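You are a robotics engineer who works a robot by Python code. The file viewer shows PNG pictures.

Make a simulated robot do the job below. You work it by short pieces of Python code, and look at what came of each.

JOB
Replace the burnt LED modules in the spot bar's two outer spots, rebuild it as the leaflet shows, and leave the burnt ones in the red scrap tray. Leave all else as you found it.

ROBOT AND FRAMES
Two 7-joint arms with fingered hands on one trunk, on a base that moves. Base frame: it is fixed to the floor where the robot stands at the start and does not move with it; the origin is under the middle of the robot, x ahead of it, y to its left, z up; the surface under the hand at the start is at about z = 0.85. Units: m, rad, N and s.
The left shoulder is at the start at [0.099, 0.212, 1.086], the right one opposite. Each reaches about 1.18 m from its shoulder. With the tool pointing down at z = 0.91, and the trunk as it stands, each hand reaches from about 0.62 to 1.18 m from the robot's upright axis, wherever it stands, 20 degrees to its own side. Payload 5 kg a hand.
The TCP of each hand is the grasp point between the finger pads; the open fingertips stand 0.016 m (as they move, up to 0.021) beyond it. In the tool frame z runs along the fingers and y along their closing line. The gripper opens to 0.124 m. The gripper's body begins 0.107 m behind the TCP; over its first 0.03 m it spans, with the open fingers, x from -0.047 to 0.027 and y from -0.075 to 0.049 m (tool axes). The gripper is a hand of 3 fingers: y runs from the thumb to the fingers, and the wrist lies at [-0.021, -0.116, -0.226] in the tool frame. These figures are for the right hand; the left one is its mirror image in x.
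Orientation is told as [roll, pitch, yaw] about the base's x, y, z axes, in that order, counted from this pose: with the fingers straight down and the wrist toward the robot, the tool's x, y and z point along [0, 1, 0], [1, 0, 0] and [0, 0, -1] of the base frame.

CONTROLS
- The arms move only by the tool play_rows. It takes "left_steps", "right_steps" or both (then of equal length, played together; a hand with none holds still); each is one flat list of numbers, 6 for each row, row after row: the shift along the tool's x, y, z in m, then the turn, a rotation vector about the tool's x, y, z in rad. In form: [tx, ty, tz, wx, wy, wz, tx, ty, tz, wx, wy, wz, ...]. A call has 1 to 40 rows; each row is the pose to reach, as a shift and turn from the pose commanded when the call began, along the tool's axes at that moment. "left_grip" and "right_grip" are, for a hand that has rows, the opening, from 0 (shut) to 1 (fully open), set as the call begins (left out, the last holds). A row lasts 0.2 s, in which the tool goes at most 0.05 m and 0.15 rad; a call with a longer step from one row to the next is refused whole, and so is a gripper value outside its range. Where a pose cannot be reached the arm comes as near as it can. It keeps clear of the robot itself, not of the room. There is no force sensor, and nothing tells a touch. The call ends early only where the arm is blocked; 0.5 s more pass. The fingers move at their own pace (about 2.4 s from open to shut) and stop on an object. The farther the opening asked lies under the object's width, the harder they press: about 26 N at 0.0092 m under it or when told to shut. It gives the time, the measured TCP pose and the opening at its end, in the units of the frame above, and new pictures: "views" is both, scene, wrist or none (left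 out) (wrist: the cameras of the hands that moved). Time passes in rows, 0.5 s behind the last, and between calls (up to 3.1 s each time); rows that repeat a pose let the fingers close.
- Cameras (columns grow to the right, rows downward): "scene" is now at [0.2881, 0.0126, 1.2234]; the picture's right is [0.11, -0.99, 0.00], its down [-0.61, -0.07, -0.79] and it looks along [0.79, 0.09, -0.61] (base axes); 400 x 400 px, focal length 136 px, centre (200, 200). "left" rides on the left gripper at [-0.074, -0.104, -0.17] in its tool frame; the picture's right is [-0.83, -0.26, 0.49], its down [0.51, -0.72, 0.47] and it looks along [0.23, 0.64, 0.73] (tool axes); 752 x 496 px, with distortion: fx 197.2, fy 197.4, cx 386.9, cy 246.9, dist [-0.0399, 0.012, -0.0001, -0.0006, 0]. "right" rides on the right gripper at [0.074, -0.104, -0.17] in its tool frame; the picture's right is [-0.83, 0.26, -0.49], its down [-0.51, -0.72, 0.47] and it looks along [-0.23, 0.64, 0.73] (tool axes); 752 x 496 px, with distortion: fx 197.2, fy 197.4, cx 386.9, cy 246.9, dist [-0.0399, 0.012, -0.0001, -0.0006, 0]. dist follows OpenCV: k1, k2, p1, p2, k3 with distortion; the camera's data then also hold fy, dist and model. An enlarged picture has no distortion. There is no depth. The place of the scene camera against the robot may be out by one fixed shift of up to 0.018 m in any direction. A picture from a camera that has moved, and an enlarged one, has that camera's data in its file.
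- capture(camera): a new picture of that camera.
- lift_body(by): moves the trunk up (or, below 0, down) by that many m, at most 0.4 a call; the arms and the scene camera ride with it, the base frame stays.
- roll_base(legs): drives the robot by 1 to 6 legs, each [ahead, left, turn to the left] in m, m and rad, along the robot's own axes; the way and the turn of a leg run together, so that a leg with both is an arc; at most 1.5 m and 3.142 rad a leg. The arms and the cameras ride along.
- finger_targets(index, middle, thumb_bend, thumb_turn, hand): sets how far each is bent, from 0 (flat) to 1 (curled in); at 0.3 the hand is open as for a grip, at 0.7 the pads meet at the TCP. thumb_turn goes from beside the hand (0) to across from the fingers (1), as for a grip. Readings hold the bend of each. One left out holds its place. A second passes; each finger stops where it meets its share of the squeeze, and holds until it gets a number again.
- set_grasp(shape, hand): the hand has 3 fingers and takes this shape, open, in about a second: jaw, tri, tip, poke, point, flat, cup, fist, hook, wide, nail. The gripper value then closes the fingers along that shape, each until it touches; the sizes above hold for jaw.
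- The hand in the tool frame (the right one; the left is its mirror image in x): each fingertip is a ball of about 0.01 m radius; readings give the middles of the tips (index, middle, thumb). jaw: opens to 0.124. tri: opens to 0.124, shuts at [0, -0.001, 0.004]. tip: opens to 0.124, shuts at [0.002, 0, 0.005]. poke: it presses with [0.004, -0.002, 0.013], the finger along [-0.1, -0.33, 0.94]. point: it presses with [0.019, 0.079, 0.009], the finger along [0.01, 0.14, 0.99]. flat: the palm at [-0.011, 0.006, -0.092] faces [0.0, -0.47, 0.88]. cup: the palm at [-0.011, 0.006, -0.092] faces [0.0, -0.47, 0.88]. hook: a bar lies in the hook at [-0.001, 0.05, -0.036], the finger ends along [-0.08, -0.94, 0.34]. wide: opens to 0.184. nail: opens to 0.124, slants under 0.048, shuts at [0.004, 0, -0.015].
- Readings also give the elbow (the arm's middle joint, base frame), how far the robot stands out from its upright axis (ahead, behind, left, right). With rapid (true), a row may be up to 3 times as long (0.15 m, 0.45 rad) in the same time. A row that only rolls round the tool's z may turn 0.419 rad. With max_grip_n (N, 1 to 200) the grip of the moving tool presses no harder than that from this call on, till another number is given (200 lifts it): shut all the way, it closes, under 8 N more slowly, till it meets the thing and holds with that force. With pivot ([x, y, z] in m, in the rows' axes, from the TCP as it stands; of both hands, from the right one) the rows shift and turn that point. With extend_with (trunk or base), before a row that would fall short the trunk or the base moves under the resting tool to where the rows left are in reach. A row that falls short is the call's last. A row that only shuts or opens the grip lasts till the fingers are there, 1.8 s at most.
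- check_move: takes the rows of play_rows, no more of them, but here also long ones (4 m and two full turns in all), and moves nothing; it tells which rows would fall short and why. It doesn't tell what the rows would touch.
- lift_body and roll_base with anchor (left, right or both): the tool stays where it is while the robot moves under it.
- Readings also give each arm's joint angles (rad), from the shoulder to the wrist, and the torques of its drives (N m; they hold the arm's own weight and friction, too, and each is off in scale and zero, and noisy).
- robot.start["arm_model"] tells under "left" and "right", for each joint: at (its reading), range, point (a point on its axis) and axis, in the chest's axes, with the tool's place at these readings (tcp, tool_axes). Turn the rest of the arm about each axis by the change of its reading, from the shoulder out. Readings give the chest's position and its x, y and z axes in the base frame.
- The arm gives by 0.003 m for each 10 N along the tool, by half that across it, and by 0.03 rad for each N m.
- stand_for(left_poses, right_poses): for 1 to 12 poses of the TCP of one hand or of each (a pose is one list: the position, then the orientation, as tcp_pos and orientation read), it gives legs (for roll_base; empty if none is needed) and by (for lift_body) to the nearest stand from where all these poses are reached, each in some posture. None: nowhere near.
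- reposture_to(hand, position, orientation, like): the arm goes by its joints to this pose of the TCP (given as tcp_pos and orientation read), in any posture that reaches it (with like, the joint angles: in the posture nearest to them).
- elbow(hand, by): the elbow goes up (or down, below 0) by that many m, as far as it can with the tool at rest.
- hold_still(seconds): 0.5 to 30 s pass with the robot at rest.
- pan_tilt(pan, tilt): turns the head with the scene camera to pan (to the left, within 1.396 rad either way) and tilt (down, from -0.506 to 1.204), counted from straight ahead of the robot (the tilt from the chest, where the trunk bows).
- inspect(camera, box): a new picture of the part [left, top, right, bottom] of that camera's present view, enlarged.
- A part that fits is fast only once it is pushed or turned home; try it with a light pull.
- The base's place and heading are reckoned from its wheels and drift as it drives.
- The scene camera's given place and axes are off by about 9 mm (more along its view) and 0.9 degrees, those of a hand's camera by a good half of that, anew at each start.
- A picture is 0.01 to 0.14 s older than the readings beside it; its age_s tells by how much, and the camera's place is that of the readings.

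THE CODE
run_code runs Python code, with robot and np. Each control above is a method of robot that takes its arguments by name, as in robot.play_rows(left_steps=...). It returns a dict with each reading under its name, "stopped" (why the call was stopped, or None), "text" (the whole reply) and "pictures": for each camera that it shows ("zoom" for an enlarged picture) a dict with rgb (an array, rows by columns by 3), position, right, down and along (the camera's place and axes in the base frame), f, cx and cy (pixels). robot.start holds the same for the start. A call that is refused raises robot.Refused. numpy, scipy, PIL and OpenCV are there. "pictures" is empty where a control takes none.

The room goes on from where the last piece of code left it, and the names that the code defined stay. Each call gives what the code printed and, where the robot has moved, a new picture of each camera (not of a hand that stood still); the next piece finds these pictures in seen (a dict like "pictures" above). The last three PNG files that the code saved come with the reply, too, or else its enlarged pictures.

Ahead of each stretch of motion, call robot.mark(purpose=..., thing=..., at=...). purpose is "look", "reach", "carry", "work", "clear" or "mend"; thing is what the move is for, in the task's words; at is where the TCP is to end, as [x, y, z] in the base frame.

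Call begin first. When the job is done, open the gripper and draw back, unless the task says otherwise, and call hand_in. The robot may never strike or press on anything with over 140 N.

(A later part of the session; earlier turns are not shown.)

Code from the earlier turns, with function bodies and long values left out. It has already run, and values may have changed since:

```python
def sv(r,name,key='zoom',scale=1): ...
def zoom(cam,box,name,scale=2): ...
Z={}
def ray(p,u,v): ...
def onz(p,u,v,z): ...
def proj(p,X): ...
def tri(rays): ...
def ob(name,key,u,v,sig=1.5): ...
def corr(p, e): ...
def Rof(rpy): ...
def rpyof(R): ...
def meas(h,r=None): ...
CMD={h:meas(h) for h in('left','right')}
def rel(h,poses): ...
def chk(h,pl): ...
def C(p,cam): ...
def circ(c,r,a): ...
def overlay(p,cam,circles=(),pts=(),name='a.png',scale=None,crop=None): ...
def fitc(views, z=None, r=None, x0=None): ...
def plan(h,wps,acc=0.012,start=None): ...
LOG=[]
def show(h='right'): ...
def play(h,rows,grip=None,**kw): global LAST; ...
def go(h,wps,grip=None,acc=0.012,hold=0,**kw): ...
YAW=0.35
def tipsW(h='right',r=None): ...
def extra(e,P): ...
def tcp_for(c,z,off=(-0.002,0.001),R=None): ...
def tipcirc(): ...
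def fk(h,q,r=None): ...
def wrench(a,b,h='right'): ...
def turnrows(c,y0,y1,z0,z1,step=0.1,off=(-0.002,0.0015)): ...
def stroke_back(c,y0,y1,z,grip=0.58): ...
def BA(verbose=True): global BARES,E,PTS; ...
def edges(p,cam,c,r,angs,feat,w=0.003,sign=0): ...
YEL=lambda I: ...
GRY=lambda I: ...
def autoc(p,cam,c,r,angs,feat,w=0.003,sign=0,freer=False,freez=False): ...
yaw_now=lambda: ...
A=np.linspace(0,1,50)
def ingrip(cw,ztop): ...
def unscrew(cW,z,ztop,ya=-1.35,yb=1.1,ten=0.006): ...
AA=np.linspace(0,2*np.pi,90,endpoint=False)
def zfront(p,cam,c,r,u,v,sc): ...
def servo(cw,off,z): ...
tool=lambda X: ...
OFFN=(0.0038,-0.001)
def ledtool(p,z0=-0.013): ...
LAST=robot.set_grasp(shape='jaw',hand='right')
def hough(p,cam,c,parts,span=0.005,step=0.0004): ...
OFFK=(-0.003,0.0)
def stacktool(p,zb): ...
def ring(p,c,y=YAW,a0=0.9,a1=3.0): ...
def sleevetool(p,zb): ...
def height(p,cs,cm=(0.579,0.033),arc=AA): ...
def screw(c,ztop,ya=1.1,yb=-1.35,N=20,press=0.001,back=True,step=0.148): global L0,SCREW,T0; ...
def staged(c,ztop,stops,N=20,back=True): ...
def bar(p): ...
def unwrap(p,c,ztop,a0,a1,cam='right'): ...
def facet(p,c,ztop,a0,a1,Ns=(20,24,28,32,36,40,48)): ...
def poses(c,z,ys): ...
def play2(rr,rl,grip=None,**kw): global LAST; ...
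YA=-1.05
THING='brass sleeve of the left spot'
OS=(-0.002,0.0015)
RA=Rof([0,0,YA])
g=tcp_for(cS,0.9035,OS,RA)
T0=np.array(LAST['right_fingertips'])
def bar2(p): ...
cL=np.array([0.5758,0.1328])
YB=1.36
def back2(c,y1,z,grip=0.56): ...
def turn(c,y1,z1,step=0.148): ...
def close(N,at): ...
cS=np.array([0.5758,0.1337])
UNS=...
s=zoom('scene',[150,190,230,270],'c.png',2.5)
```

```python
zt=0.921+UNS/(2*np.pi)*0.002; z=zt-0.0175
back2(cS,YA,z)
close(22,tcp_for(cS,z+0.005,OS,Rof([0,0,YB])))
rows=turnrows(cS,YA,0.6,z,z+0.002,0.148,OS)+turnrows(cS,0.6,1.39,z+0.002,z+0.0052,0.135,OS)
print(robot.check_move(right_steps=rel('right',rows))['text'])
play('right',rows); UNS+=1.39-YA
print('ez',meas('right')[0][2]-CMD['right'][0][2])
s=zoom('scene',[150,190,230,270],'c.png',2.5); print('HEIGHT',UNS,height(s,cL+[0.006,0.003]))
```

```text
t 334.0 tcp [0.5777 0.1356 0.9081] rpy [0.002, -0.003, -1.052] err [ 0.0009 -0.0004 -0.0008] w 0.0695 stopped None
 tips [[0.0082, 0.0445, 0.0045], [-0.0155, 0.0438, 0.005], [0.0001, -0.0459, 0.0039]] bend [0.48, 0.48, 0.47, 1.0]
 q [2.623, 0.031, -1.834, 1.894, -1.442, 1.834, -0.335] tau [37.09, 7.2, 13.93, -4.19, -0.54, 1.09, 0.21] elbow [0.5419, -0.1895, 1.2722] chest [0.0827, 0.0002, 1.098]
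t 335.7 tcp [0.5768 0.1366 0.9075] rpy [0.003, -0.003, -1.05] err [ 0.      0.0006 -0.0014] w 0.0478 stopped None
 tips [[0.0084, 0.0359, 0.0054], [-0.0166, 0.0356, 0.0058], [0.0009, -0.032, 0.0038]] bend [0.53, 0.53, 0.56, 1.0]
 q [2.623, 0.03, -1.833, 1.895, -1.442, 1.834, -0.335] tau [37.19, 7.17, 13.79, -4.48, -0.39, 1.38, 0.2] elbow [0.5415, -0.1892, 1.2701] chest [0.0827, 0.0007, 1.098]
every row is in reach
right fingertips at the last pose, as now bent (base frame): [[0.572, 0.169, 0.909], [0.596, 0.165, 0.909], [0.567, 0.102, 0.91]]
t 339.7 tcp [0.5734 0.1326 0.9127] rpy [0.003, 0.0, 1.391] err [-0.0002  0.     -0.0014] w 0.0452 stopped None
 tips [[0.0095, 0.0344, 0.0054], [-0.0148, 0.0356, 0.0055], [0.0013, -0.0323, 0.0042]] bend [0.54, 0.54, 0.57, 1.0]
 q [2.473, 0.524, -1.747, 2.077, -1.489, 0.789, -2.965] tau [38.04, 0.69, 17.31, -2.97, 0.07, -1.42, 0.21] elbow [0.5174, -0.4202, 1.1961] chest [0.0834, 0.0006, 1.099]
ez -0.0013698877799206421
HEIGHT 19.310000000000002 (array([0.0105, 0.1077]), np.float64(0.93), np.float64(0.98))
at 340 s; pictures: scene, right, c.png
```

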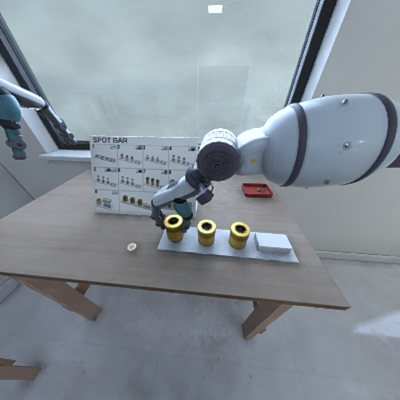

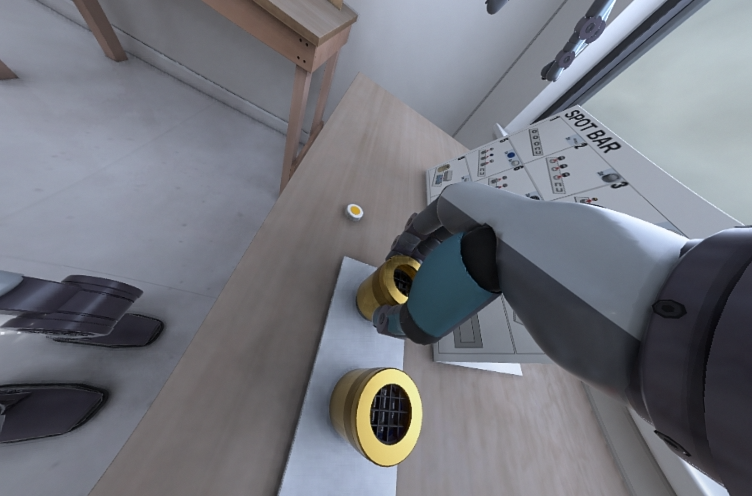

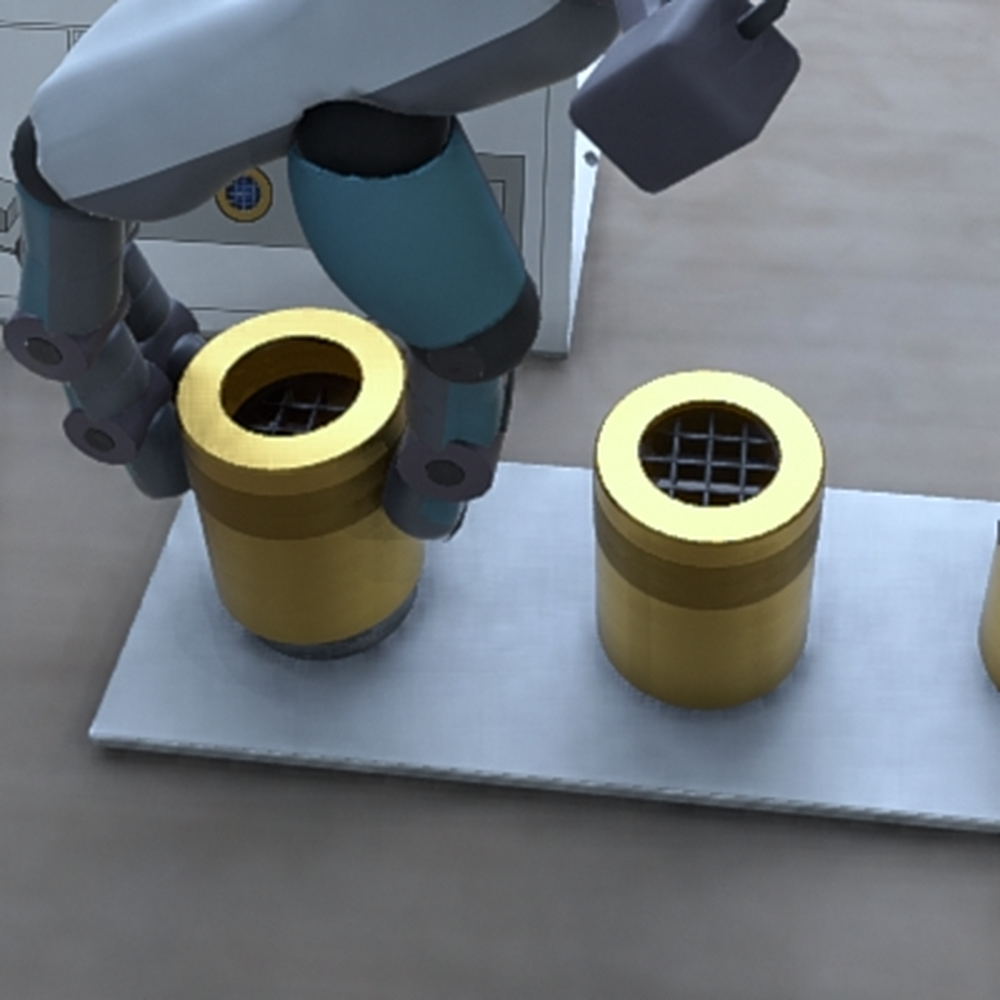

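```python
PS=np.array([0.72,-0.10]); PK=np.array([0.715,0.005])
p0=CMD['right'][0].copy(); pp=tcp_for(PS,0.897,OS)
robot.mark(purpose='carry',thing=THING,at=list(pp))
up=p0+[0,-0.001,0]
rows=plan('right',[([up[0],up[1],0.935],1.37,0.010,0.005),([up[0],up[1],1.0],1.3,0.018,0.02),([pp[0],pp[1],0.99],YAW,0.04,0.04),([pp[0],pp[1],0.908],YAW,0.02)])
print(len(rows),robot.check_move(right_steps=rel('right',rows))['text'])
print(np.array([r[0] for r in rows]))
play('right',rows)
p=zoom('right',[335,235,445,345],'a.png',1.6)
pm,Rm=meas('right'); cb,ct=sleevetool(p,0.0475)
s=zoom('scene',[150,190,230,270],'c.png',2.5)
```

```text
20 every row is in reach
right fingertips at the last pose, as now bent (base frame): [[0.747, -0.079, 0.903], [0.756, -0.101, 0.903], [0.688, -0.109, 0.904]]
[[ 0.5736  0.1323  0.9202]
 [ 0.5736  0.1318  0.9301]
 [ 0.5736  0.1316  0.9414]
 [ 0.5736  0.1316  0.959 ]
 [ 0.5736  0.1316  0.9768]
 [ 0.5757  0.1282  0.9938]
 [ 0.5829  0.1168  0.9993]
 [ 0.5977  0.093   0.9983]
 [ 0.6149  0.0656  0.9971]
 [ 0.6321  0.0382  0.9959]
 [ 0.6493  0.0109  0.9948]
 [ 0.6664 -0.0165  0.9936]
 [ 0.6836 -0.0439  0.9924]
 [ 0.7004 -0.0707  0.9909]
 [ 0.7104 -0.0866  0.984 ]
 [ 0.7159 -0.0955  0.9708]
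 [ 0.7179 -0.0986  0.9515]
 [ 0.7179 -0.0986  0.9317]
 [ 0.7179 -0.0986  0.9144]
 [ 0.7179 -0.0986  0.908 ]]
t 344.2 tcp [ 0.7182 -0.0989  0.9077] rpy [0.001, -0.003, 0.35] err [ 0.0003 -0.0003 -0.0003] w 0.0452 stopped None
 tips [[0.0095, 0.0344, 0.0054], [-0.0148, 0.0356, 0.0055], [0.0013, -0.0323, 0.0042]] bend [0.54, 0.54, 0.57, 1.0]
 q [2.566, 0.859, -1.89, 2.098, -1.939, 1.025, -2.107] tau [35.92, -4.41, 17.21, -2.4, -0.95, -0.98, 0.15] elbow [0.4186, -0.5523, 1.1954] chest [0.0836, 0.0005, 1.0944]
foot [ 0.7227 -0.1008] [-0.0034  0.0034  0.0475] 0.76 top [ 0.723  -0.1009] [-0.0035  0.0039 -0.0175] 0.79
at 344 s; pictures: scene, right, a.png, c.png
```

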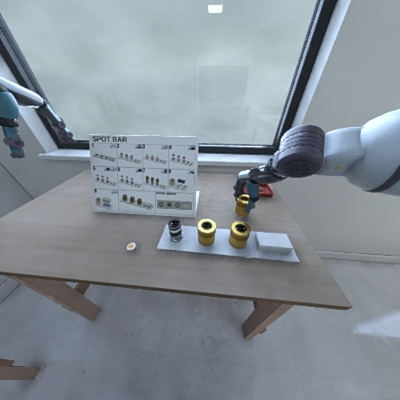

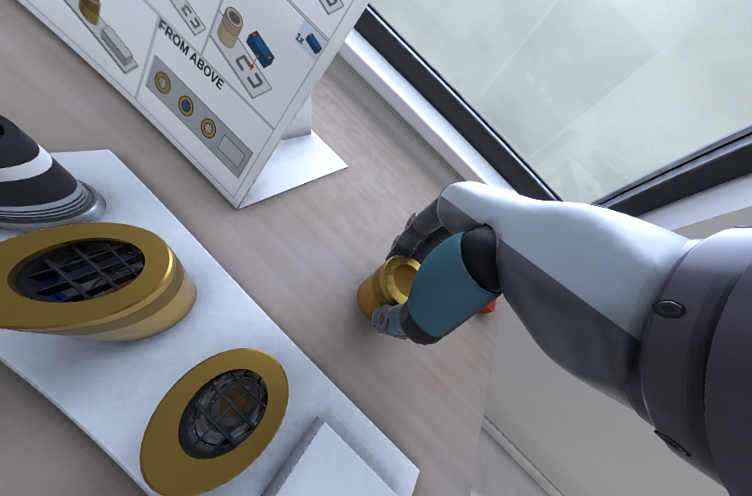

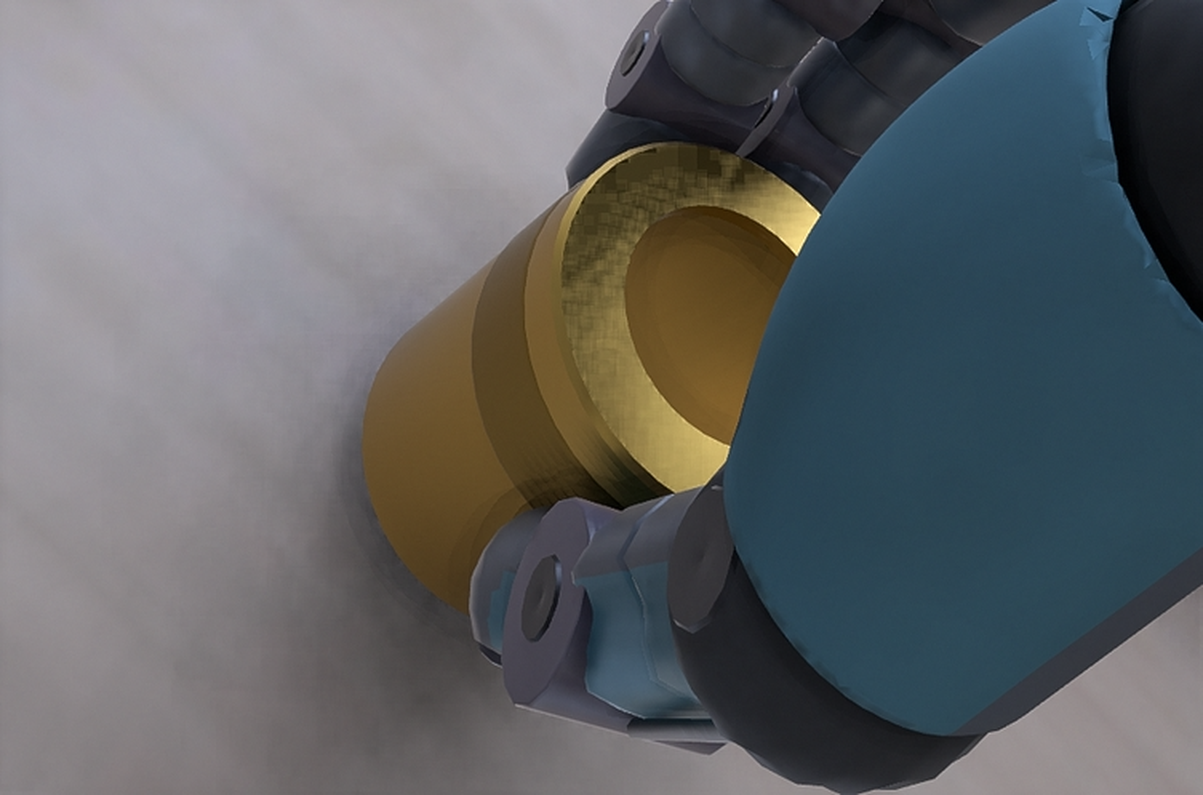

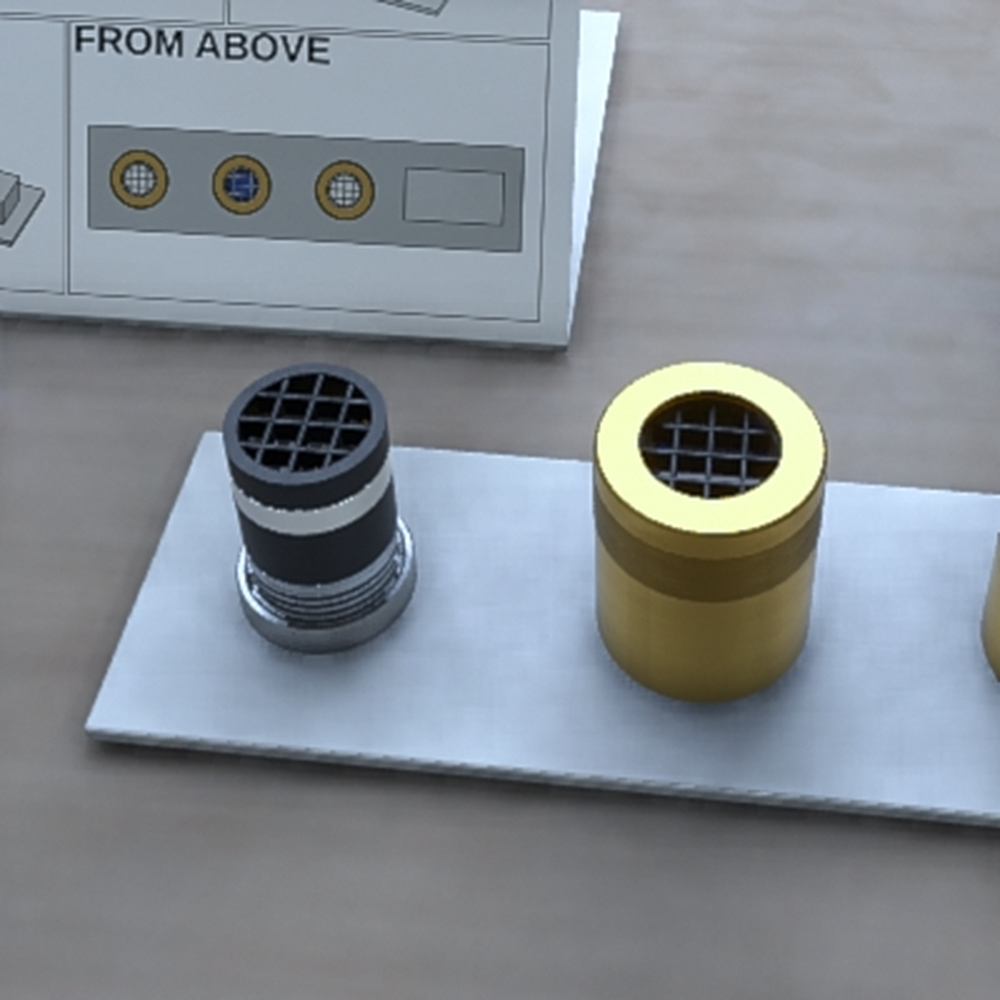

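```python
print('stack scene',hough(s,'scene',cL,[(0.9176,0.0166,AA,GRY,1)],span=0.005), 'ring',hough(s,'scene',cL,[(0.855,0.0236,np.pi+0.35-1.2+A*2.4,GRY,1)],span=0.005))
Z['L_stack_scene']=s
go('right',[([pp[0],pp[1],0.8960],YAW,0.005)],acc=0.004)
PSmeas=meas('right')[0]+meas('right')[1]@np.array([-0.0025,0.003,0])
robot.mark(purpose='clear',thing=THING,at=[pp[0],pp[1],0.96])
THING='reflector with lens and grid of the left spot'
hK=tcp_for(cL-[0.0003,-0.0008],0.944,OFFK)
rows=[CMD['right']]*3+plan('right',[([pp[0],pp[1],0.972],YAW,0.022,0.025),([hK[0],hK[1],0.972],YAW,0.04,0.025),(hK,YAW,0.015)])
robot.mark(purpose='reach',thing=THING,at=[hK[0],hK[1],0.8955])
print(len(rows),robot.check_move(right_steps=rel('right',rows))['text'])
play('right',rows,grip=0.58)
p=zoom('right',[325,240,435,350],'a.png',1.6)
print('grid',hough(p,'right',cL,[(0.9176,0.0166,AA,GRY,1)],span=0.005),'ring',ring(p,cL))
s=zoom('scene',[150,190,230,270],'c.png',2.5)
```

```text
stack scene (array([0.5769, 0.1337]), np.float64(0.6734408676039516)) ring (array([0.5768, 0.1342]), np.float64(0.4811725411224399))
t 345.2 tcp [ 0.7188 -0.0983  0.8961] rpy [0.001, -0.003, 0.35] err [0.0009 0.0003 0.0001] w 0.0452 stopped None
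 tips [[0.0095, 0.0344, 0.0054], [-0.0148, 0.0356, 0.0055], [0.0013, -0.0323, 0.0042]] bend [0.54, 0.54, 0.57, 1.0]
 q [2.548, 0.859, -1.895, 2.101, -1.965, 1.018, -2.094] tau [35.81, -3.61, 17.37, -2.61, -0.86, -0.92, 0.15] elbow [0.4214, -0.5501, 1.1861] chest [0.0837, 0.0005, 1.0944]
18 every row is in reach
right fingertips at the last pose, as now bent (base frame): [[0.604, 0.156, 0.939], [0.613, 0.134, 0.939], [0.545, 0.126, 0.94]]
t 350.3 tcp [0.5754 0.137  0.945 ] rpy [0.001, -0.002, 0.349] err [0.0009 0.0006 0.001 ] w 0.0721 stopped None
 tips [[0.0084, 0.046, 0.0049], [-0.0155, 0.0451, 0.0051], [0.0002, -0.0478, 0.0043]] bend [0.47, 0.47, 0.47, 0.99]
 q [2.63, 0.368, -1.768, 2.206, -1.936, 1.267, -1.541] tau [35.56, 2.98, 14.98, -4.42, -1.22, -0.12, 0.21] elbow [0.5199, -0.3527, 1.2722] chest [0.0826, -0.0003, 1.0985]
grid (array([0.5766, 0.1317]), np.float64(0.8208039900946855)) ring (array([0.5764, 0.1324]), np.float64(0.4216330012656971))
at 350 s; pictures: scene, right, a.png, c.png
```

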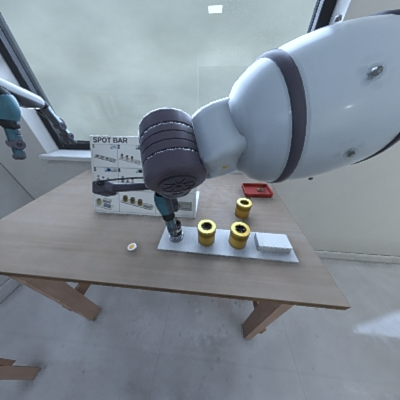

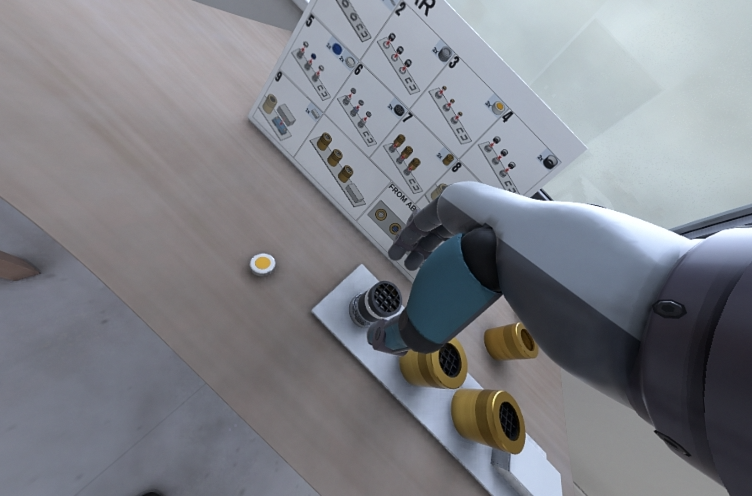

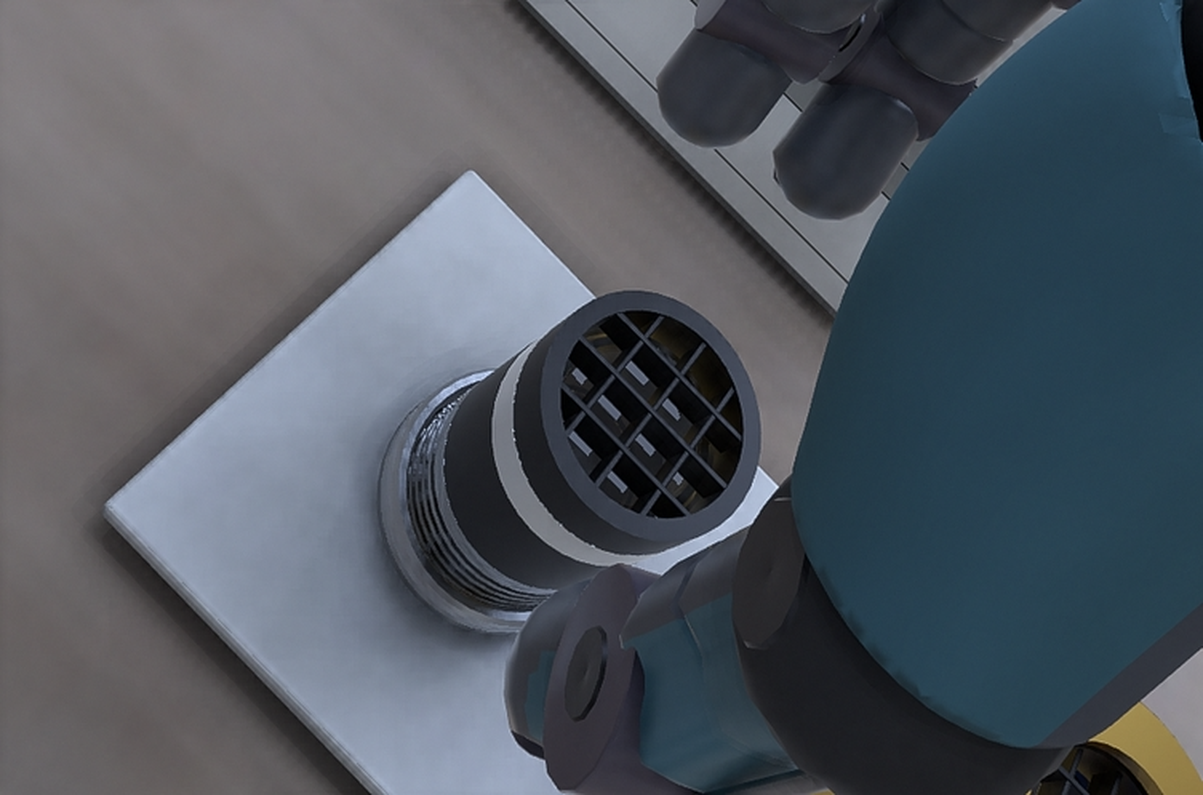

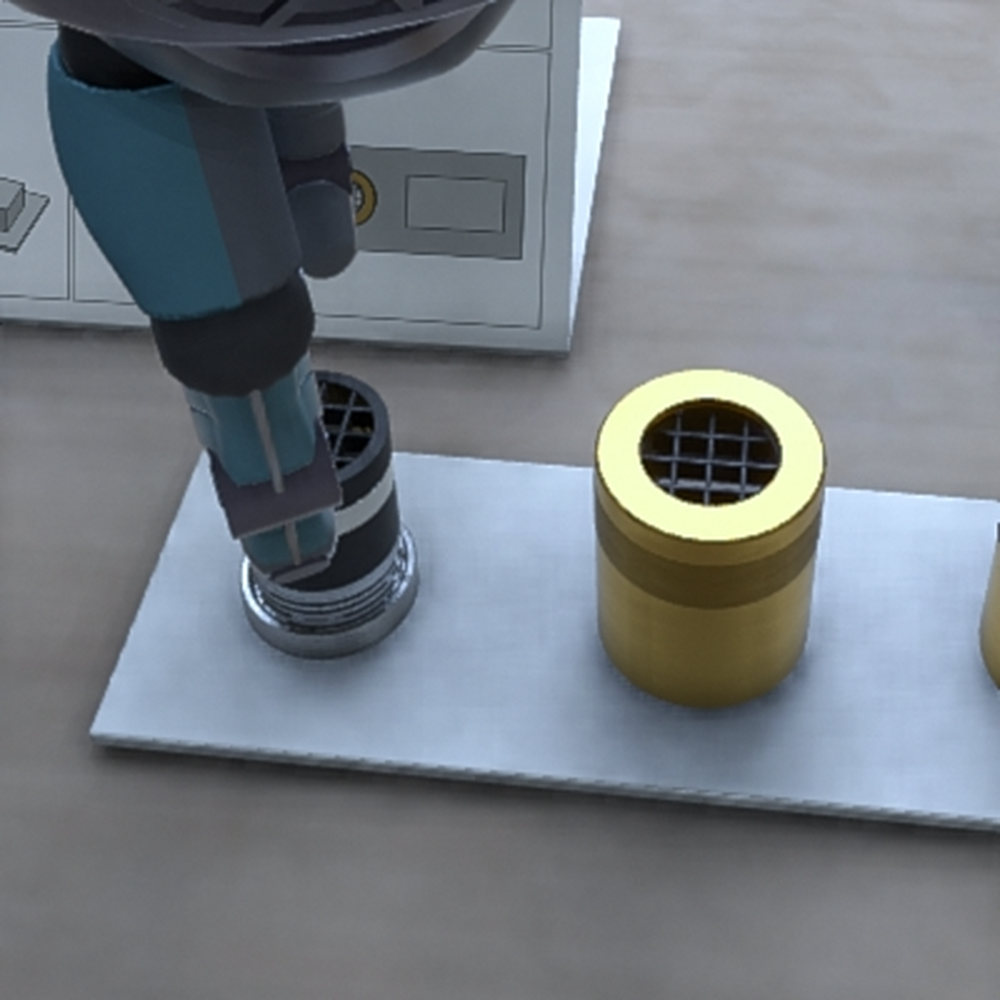

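```python
Z['L_stack_hover']=p
cK=np.array([0.5767,0.1325])
g=servo(cK,(-0.003,0.0003),0.8955); print(g)
robot.mark(purpose='reach',thing=THING,at=list(g))
go('right',[([g[0],g[1],0.93],YAW,0.01,0.004),(g,YAW,0.01)],grip=0.48,acc=0.006)
p=zoom('right',[335,235,445,345],'a.png',1.6); stacktool(p,0.0152)
play('right',[CMD['right']],grip=0.0,max_grip_n=9)
p=zoom('right',[335,235,445,345],'b.png',1.6); stacktool(p,0.0152); print(ring(p,cK))
Z['L_stack_grip']=p; gK=CMD['right'][0].copy(); mK=meas('right')[0].copy()
```

```text
[0.5745 0.1346 0.8955]
t 352.1 tcp [0.5745 0.1345 0.8948] rpy [0.001, -0.001, 0.35] err [ 0.     -0.0001 -0.0007] w 0.0594 stopped None
 tips [[0.0095, 0.0383, 0.0056], [-0.0157, 0.0391, 0.0048], [0.0004, -0.0406, 0.0026]] bend [0.51, 0.51, 0.5, 1.0]
 q [2.576, 0.358, -1.827, 2.227, -2.039, 1.253, -1.485] tau [35.74, 2.07, 14.72, -3.53, -1.22, -0.01, 0.2] elbow [0.5298, -0.3475, 1.2446] chest [0.0824, -0.0006, 1.0966]
reflector [0.5747 0.1327] [-0.0018 -0.0004  0.0152] 0.9255309205078742 grid [0.5759 0.1324] [-0.0024  0.0007 -0.0221] 0.5797984166240077
t 354.0 tcp [0.5748 0.1347 0.8948] rpy [0.001, -0.001, 0.35] err [ 0.0003  0.0001 -0.0007] w 0.0308 stopped None
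 tips [[0.0086, 0.0221, 0.0048], [-0.0158, 0.0227, 0.0051], [0.0, -0.0299, 0.0033]] bend [0.62, 0.61, 0.58, 1.0]
 q [2.576, 0.358, -1.827, 2.227, -2.04, 1.253, -1.485] tau [35.13, 2.55, 14.55, -2.78, -0.81, 0.05, 0.12] elbow [0.5298, -0.3475, 1.2446] chest [0.0825, -0.0005, 1.0966]
reflector [0.5734 0.1324] [-0.0017 -0.0021  0.0152] 0.9171885470792338 grid [0.5742 0.1322] [-0.0021 -0.0014 -0.0221] 0.5484375219805231
(array([0.5811, 0.1314]), np.float64(0.6697562437665254))
at 354 s; pictures: scene, right, a.png, b.png
```

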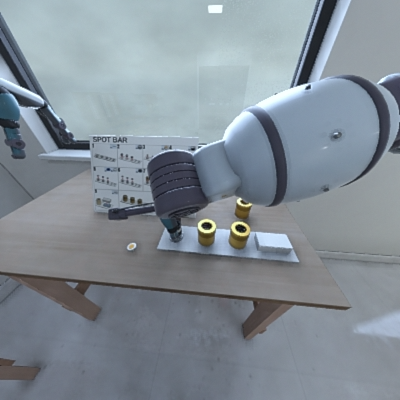

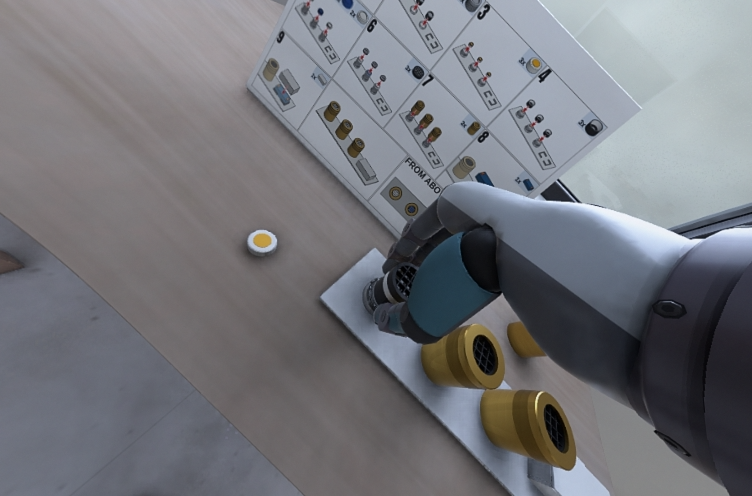

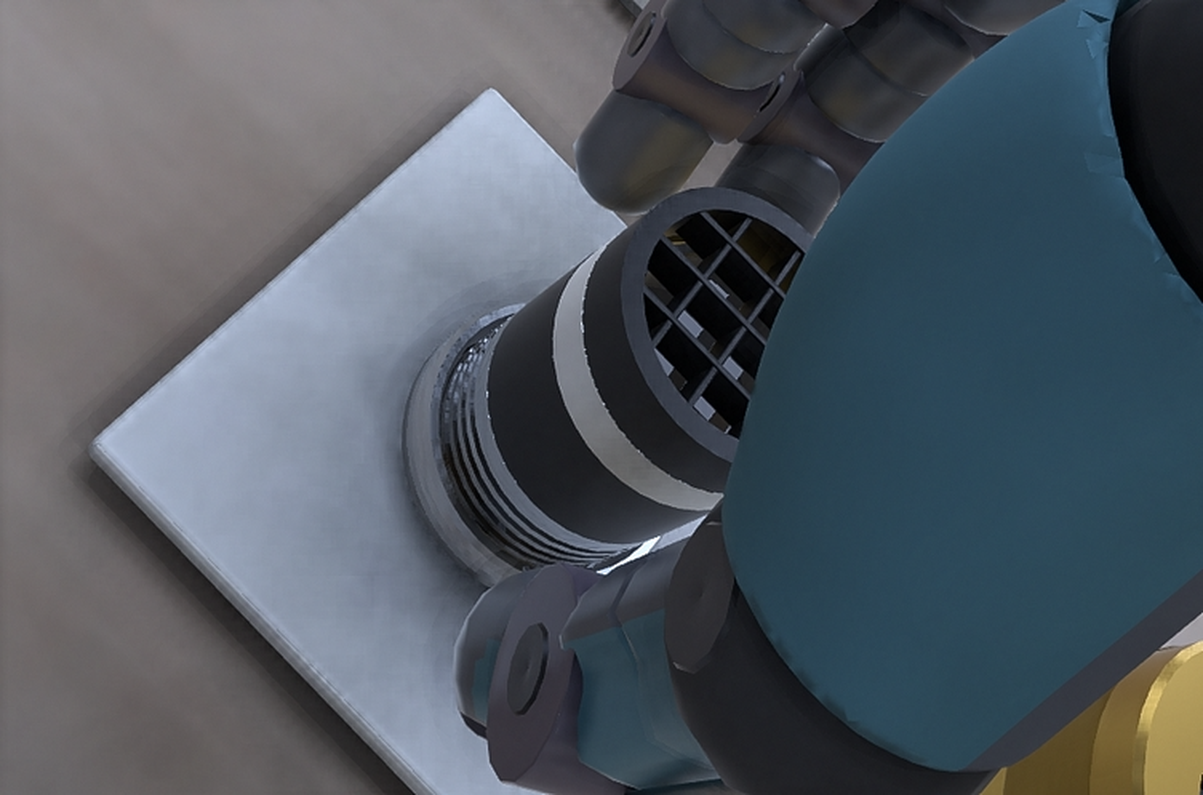

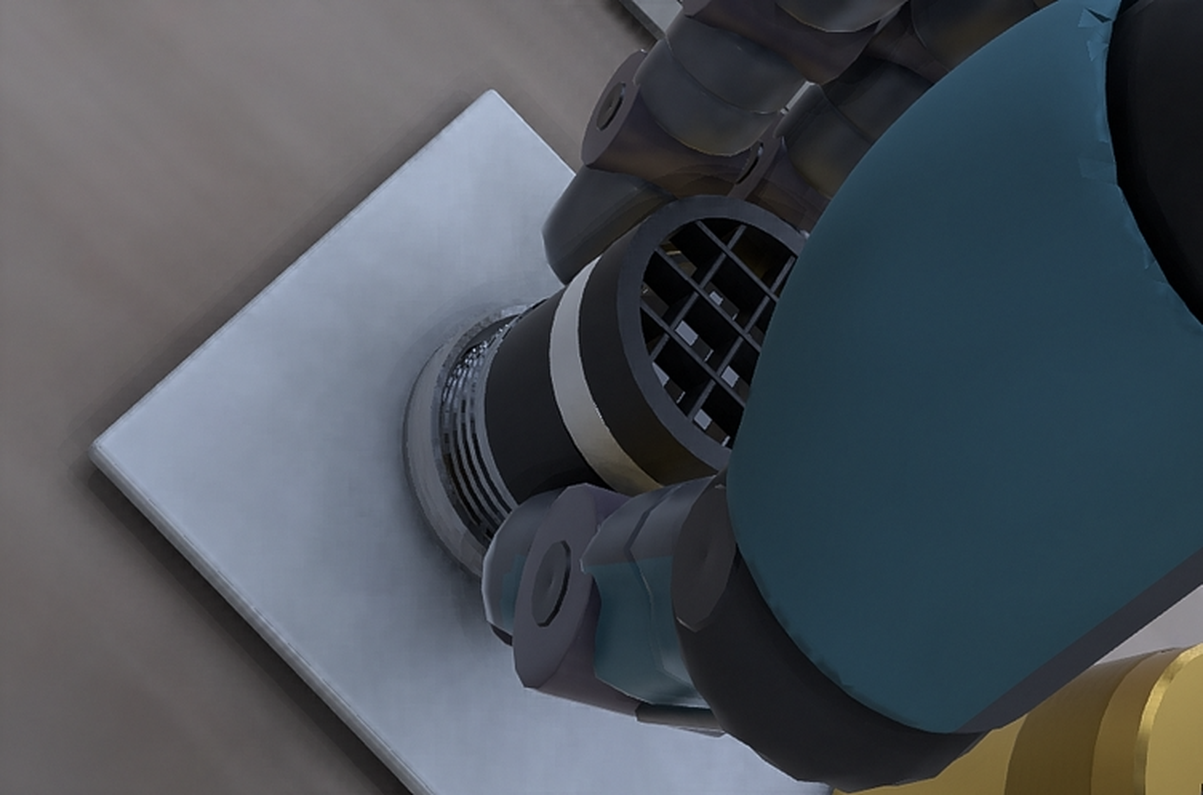

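```python
pk=tcp_for(PK,0.8645,(-0.002,-0.002))
robot.mark(purpose='carry',thing=THING,at=list(pk))
go('right',[([gK[0],gK[1],0.906],YAW,0.004,0.003),([gK[0],gK[1],0.93],YAW,0.010)],acc=0.004)
p=zoom('right',[325,240,435,350],'a.png',1.6); stacktool(p,0.0152)
s=zoom('scene',[150,190,230,270],'c.png',2.5)
```

```text
t 355.7 tcp [0.5749 0.1349 0.9299] rpy [0.0, -0.001, 0.349] err [ 0.0004  0.0003 -0.0001] w 0.0284 stopped None
 tips [[0.0089, 0.0209, 0.0052], [-0.0158, 0.0227, 0.0051], [0.0004, -0.0291, 0.0043]] bend [0.62, 0.61, 0.58, 1.0]
 q [2.625, 0.368, -1.791, 2.215, -1.96, 1.257, -1.524] tau [35.3, 2.8, 15.09, -4.51, -1.08, -0.19, 0.16] elbow [0.5205, -0.3512, 1.2682] chest [0.0826, -0.0006, 1.0961]
reflector [0.5744 0.1303] [-0.0042 -0.002   0.0152] 0.8040994906255206 grid [0.5757 0.1306] [-0.0043 -0.0007 -0.0221] 0.4602377569623232
at 356 s; pictures: scene, right, a.png, c.png
```

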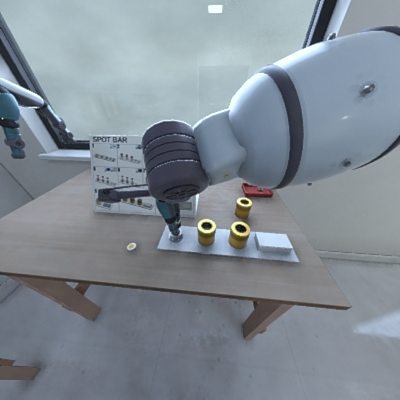

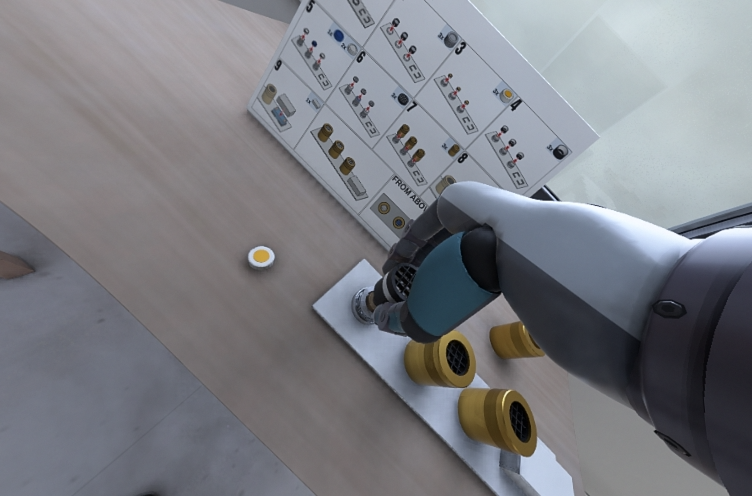

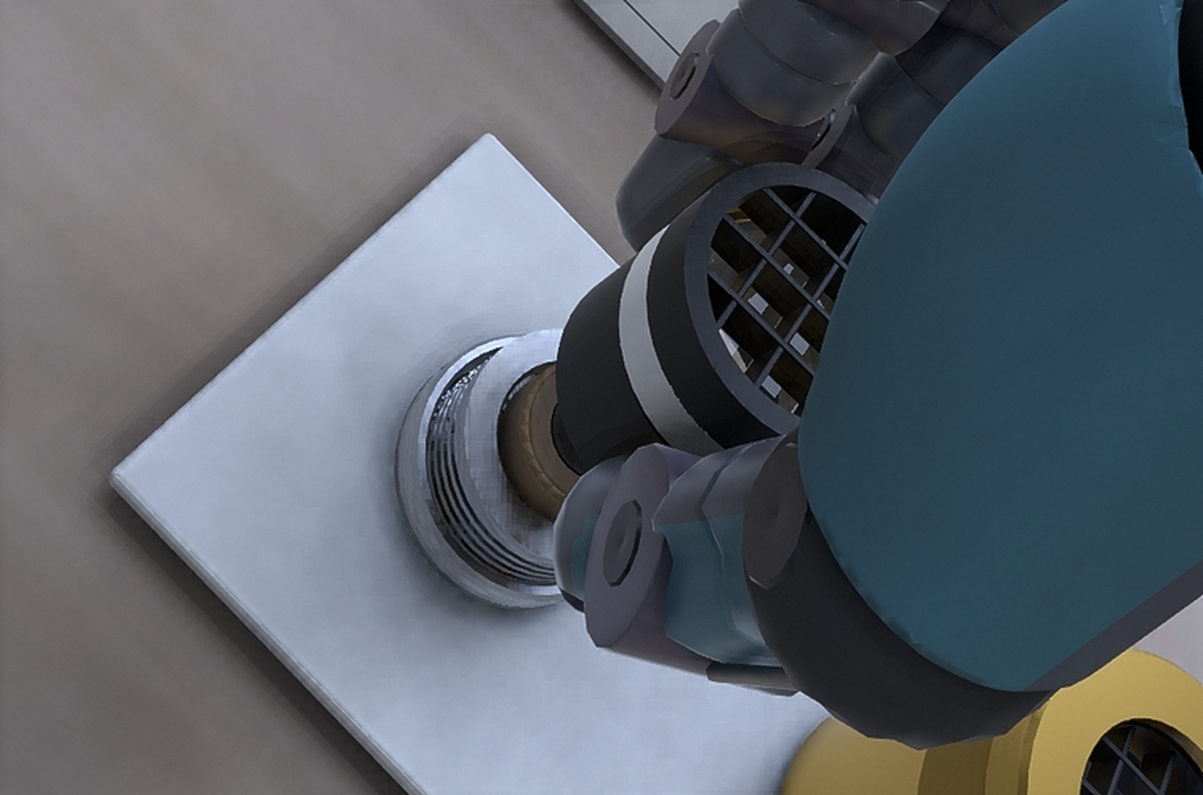

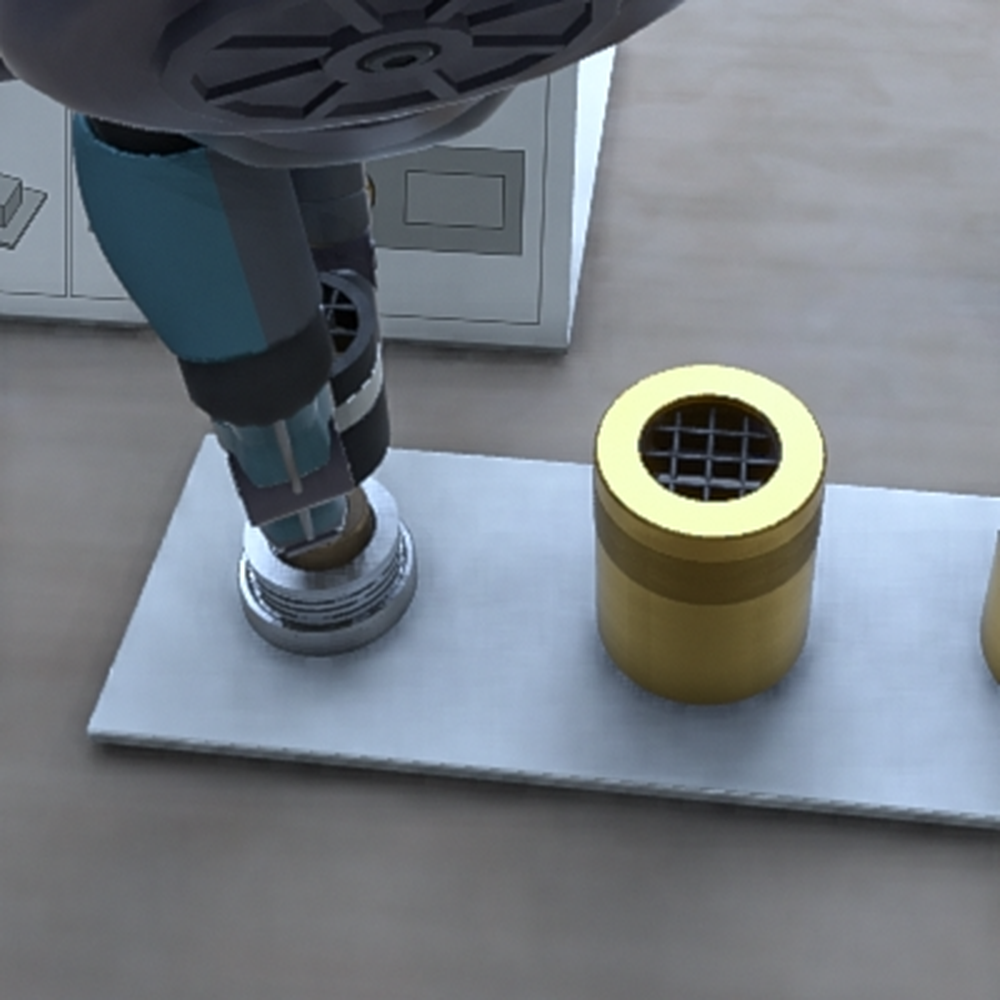

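```python
pk=tcp_for(PK,0.8645,(-0.004,-0.002))
rows=plan('right',[([gK[0],gK[1],0.958],YAW,0.014,0.02),([0.635,0.045,0.960],YAW,0.025,0.04),([pk[0],pk[1],0.955],YAW,0.025,0.03),([pk[0],pk[1],0.876],YAW,0.016,0.004),(pk,YAW,0.004)],acc=0.006)
print(len(rows),robot.check_move(right_steps=rel('right',rows))['text'])
play('right',rows)
p=zoom('right',[335,235,445,345],'a.png',1.6); kb,kt=stacktool(p,0.0145)
s=zoom('scene',[150,190,230,270],'c.png',2.5); Z['L_burnt_scene']=s
```

```text
20 every row is in reach
right fingertips at the last pose, as now bent (base frame): [[0.733, 0.025, 0.859], [0.743, 0.002, 0.859], [0.689, -0.001, 0.86]]
t 360.0 tcp [0.7166 0.0097 0.8663] rpy [0.001, -0.005, 0.349] err [0.0011 0.0003 0.0018] w 0.028 stopped None
 tips [[0.0089, 0.0209, 0.0052], [-0.0158, 0.0227, 0.0051], [0.0004, -0.0291, 0.0043]] bend [0.62, 0.61, 0.58, 1.0]
 q [2.501, 0.627, -1.901, 2.053, -2.059, 1.047, -1.876] tau [34.94, -1.47, 13.97, -1.43, -0.41, -0.41, 0.13] elbow [0.4924, -0.4667, 1.1901] chest [0.0827, 0.0005, 1.0949]
reflector [0.7135 0.006 ] [-0.0024 -0.0043  0.0145] 0.7301910484250596 grid [0.714  0.0063] [-0.0023 -0.0035 -0.0228] 0.3814410454313631
at 360 s; pictures: scene, right, a.png, c.png
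```

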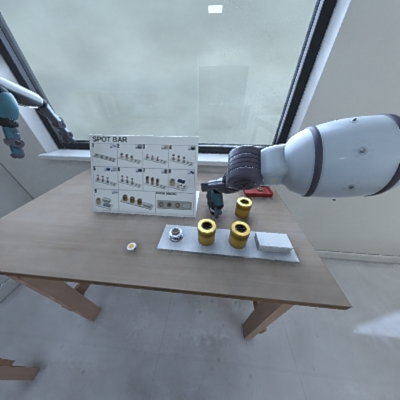

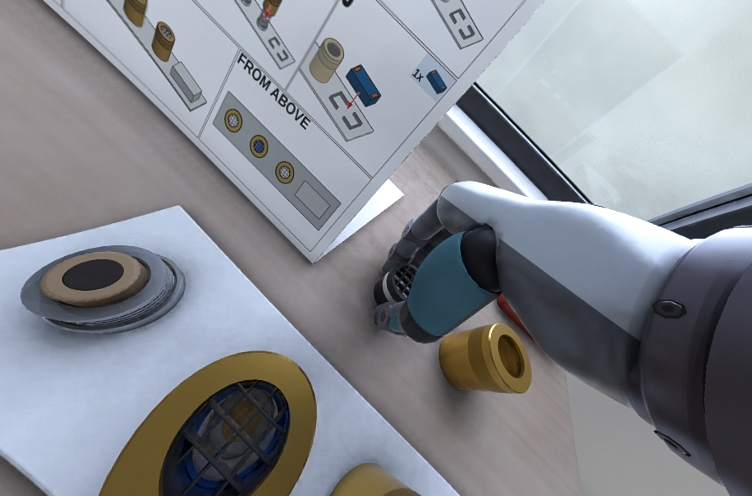

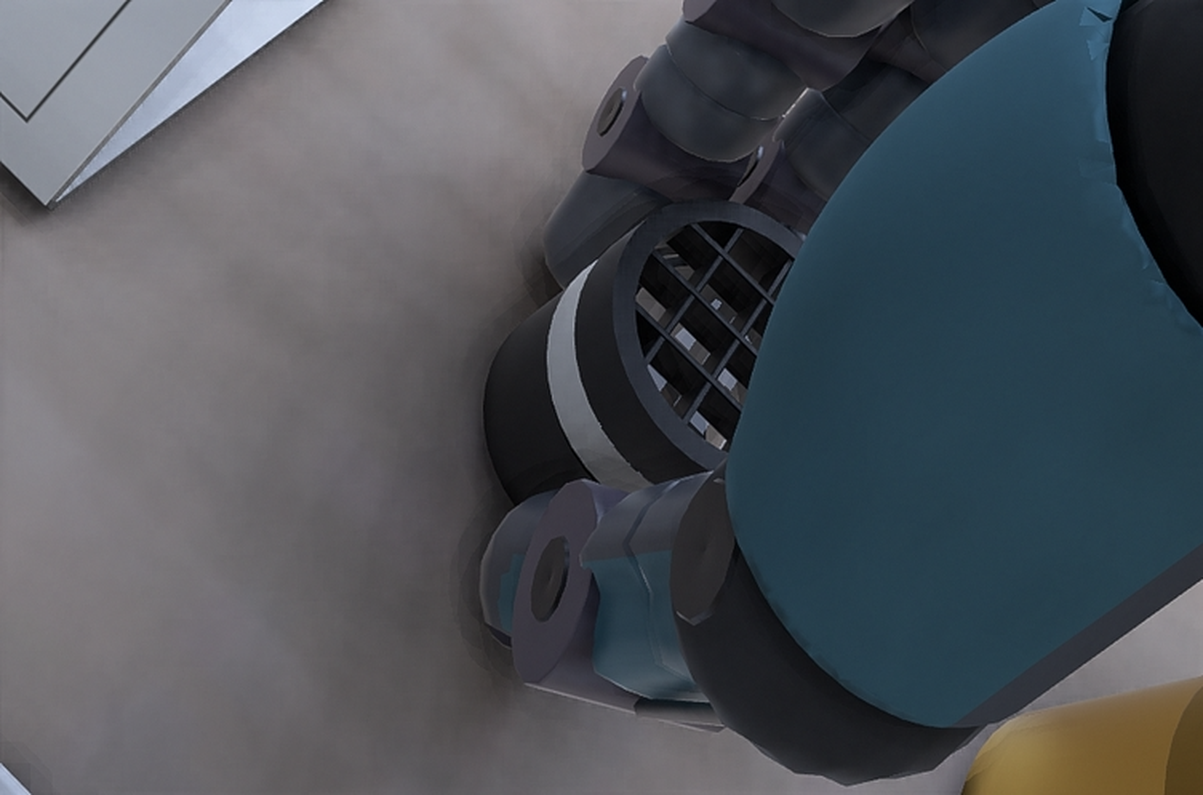

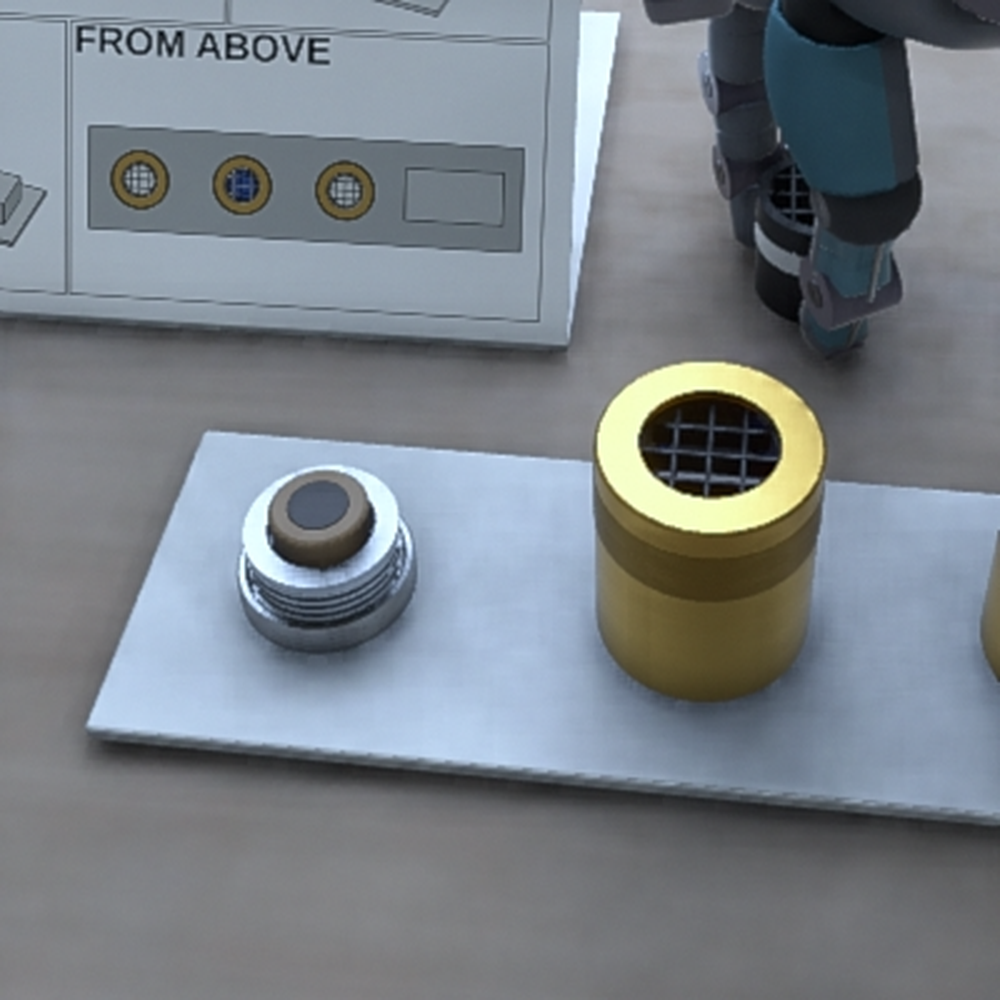

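```python
cb,r,res,n=autoc(s,'scene',[0.5755,0.1335,0.8885],0.008,AA,GRY,0.002,1); print('burnt scene',cb,res)
pw=robot.inspect(camera='right',box=[10,215,190,355])['pictures']['zoom']
print('burnt right',autoc(pw,'right',[0.5755,0.1325,0.8885],0.008,AA,GRY,0.002,1))
robot.mark(purpose='clear',thing=THING,at=[pk[0],pk[1],0.94])
THING='burnt LED module of the left spot'
hB=tcp_for([0.5755,0.1325],0.915,OFFN)
rows=[CMD['right']]*3+plan('right',[([pk[0],pk[1],0.952],YAW,0.02,0.03),([0.635,0.045,0.957],YAW,0.035,0.04),([hB[0],hB[1],0.952],YAW,0.03,0.025),(hB,YAW,0.016)])
print(len(rows),robot.check_move(right_steps=rel('right',rows))['text'])
robot.mark(purpose='reach',thing=THING,at=[hB[0],hB[1],0.876])
play('right',rows,grip=0.50)
LAST=robot.set_grasp(shape='nail',hand='right'); show()
p=zoom('right',[325,240,435,350],'a.png',1.6)
cb2,r,res,n=autoc(p,'right',[0.5755,0.1325,0.8885],0.008,AA,GRY,0.002,1); print('burnt hand',cb2,res)
s2=zoom('scene',[190,180,270,260],'c.png',2.5)
```

```text
burnt scene [0.5747 0.1332 0.8885] 0.00020330466745559737
burnt right (array([0.5729, 0.1329, 0.8885]), 0.008, 0.00011726392464453395, 90)
17 every row is in reach
right fingertips at the last pose, as now bent (base frame): [[0.595, 0.145, 0.91], [0.605, 0.122, 0.91], [0.551, 0.119, 0.911]]
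t 365.1 tcp [0.5787 0.13   0.9137] rpy [-0.001, -0.001, 0.351] err [ 0.001   0.0007 -0.0013] w 0.0606 stopped None
 tips [[0.0083, 0.0398, 0.0047], [-0.0168, 0.0397, 0.0056], [-0.0005, -0.0409, 0.0043]] bend [0.5, 0.5, 0.51, 1.0]
 q [2.594, 0.377, -1.808, 2.22, -2.002, 1.253, -1.518] tau [36.1, 2.84, 15.1, -3.66, -1.23, 0.01, 0.23] elbow [0.5258, -0.3512, 1.2541] chest [0.082, -0.0001, 1.0996]
t 366.0 tcp [0.5786 0.1298 0.9141] rpy [-0.001, 0.0, 0.348] err [ 0.0009  0.0005 -0.0009] w 0.1167 stopped None
 tips [[0.0005, 0.0682, 0.0037], [-0.0132, -0.0042, -0.052], [0.0006, -0.0712, 0.0025]] bend [0.31, 0.91, 0.33, 0.97]
 q [2.595, 0.377, -1.808, 2.222, -2.002, 1.253, -1.518] tau [35.3, 2.43, 14.78, -3.94, -1.06, -0.15, 0.15] elbow [0.5258, -0.3512, 1.2541] chest [0.082, -0.0001, 1.0996]
burnt hand [0.5732 0.1313 0.8885] 8.800353795681767e-05
at 366 s; pictures: scene, right, a.png, c.png
```

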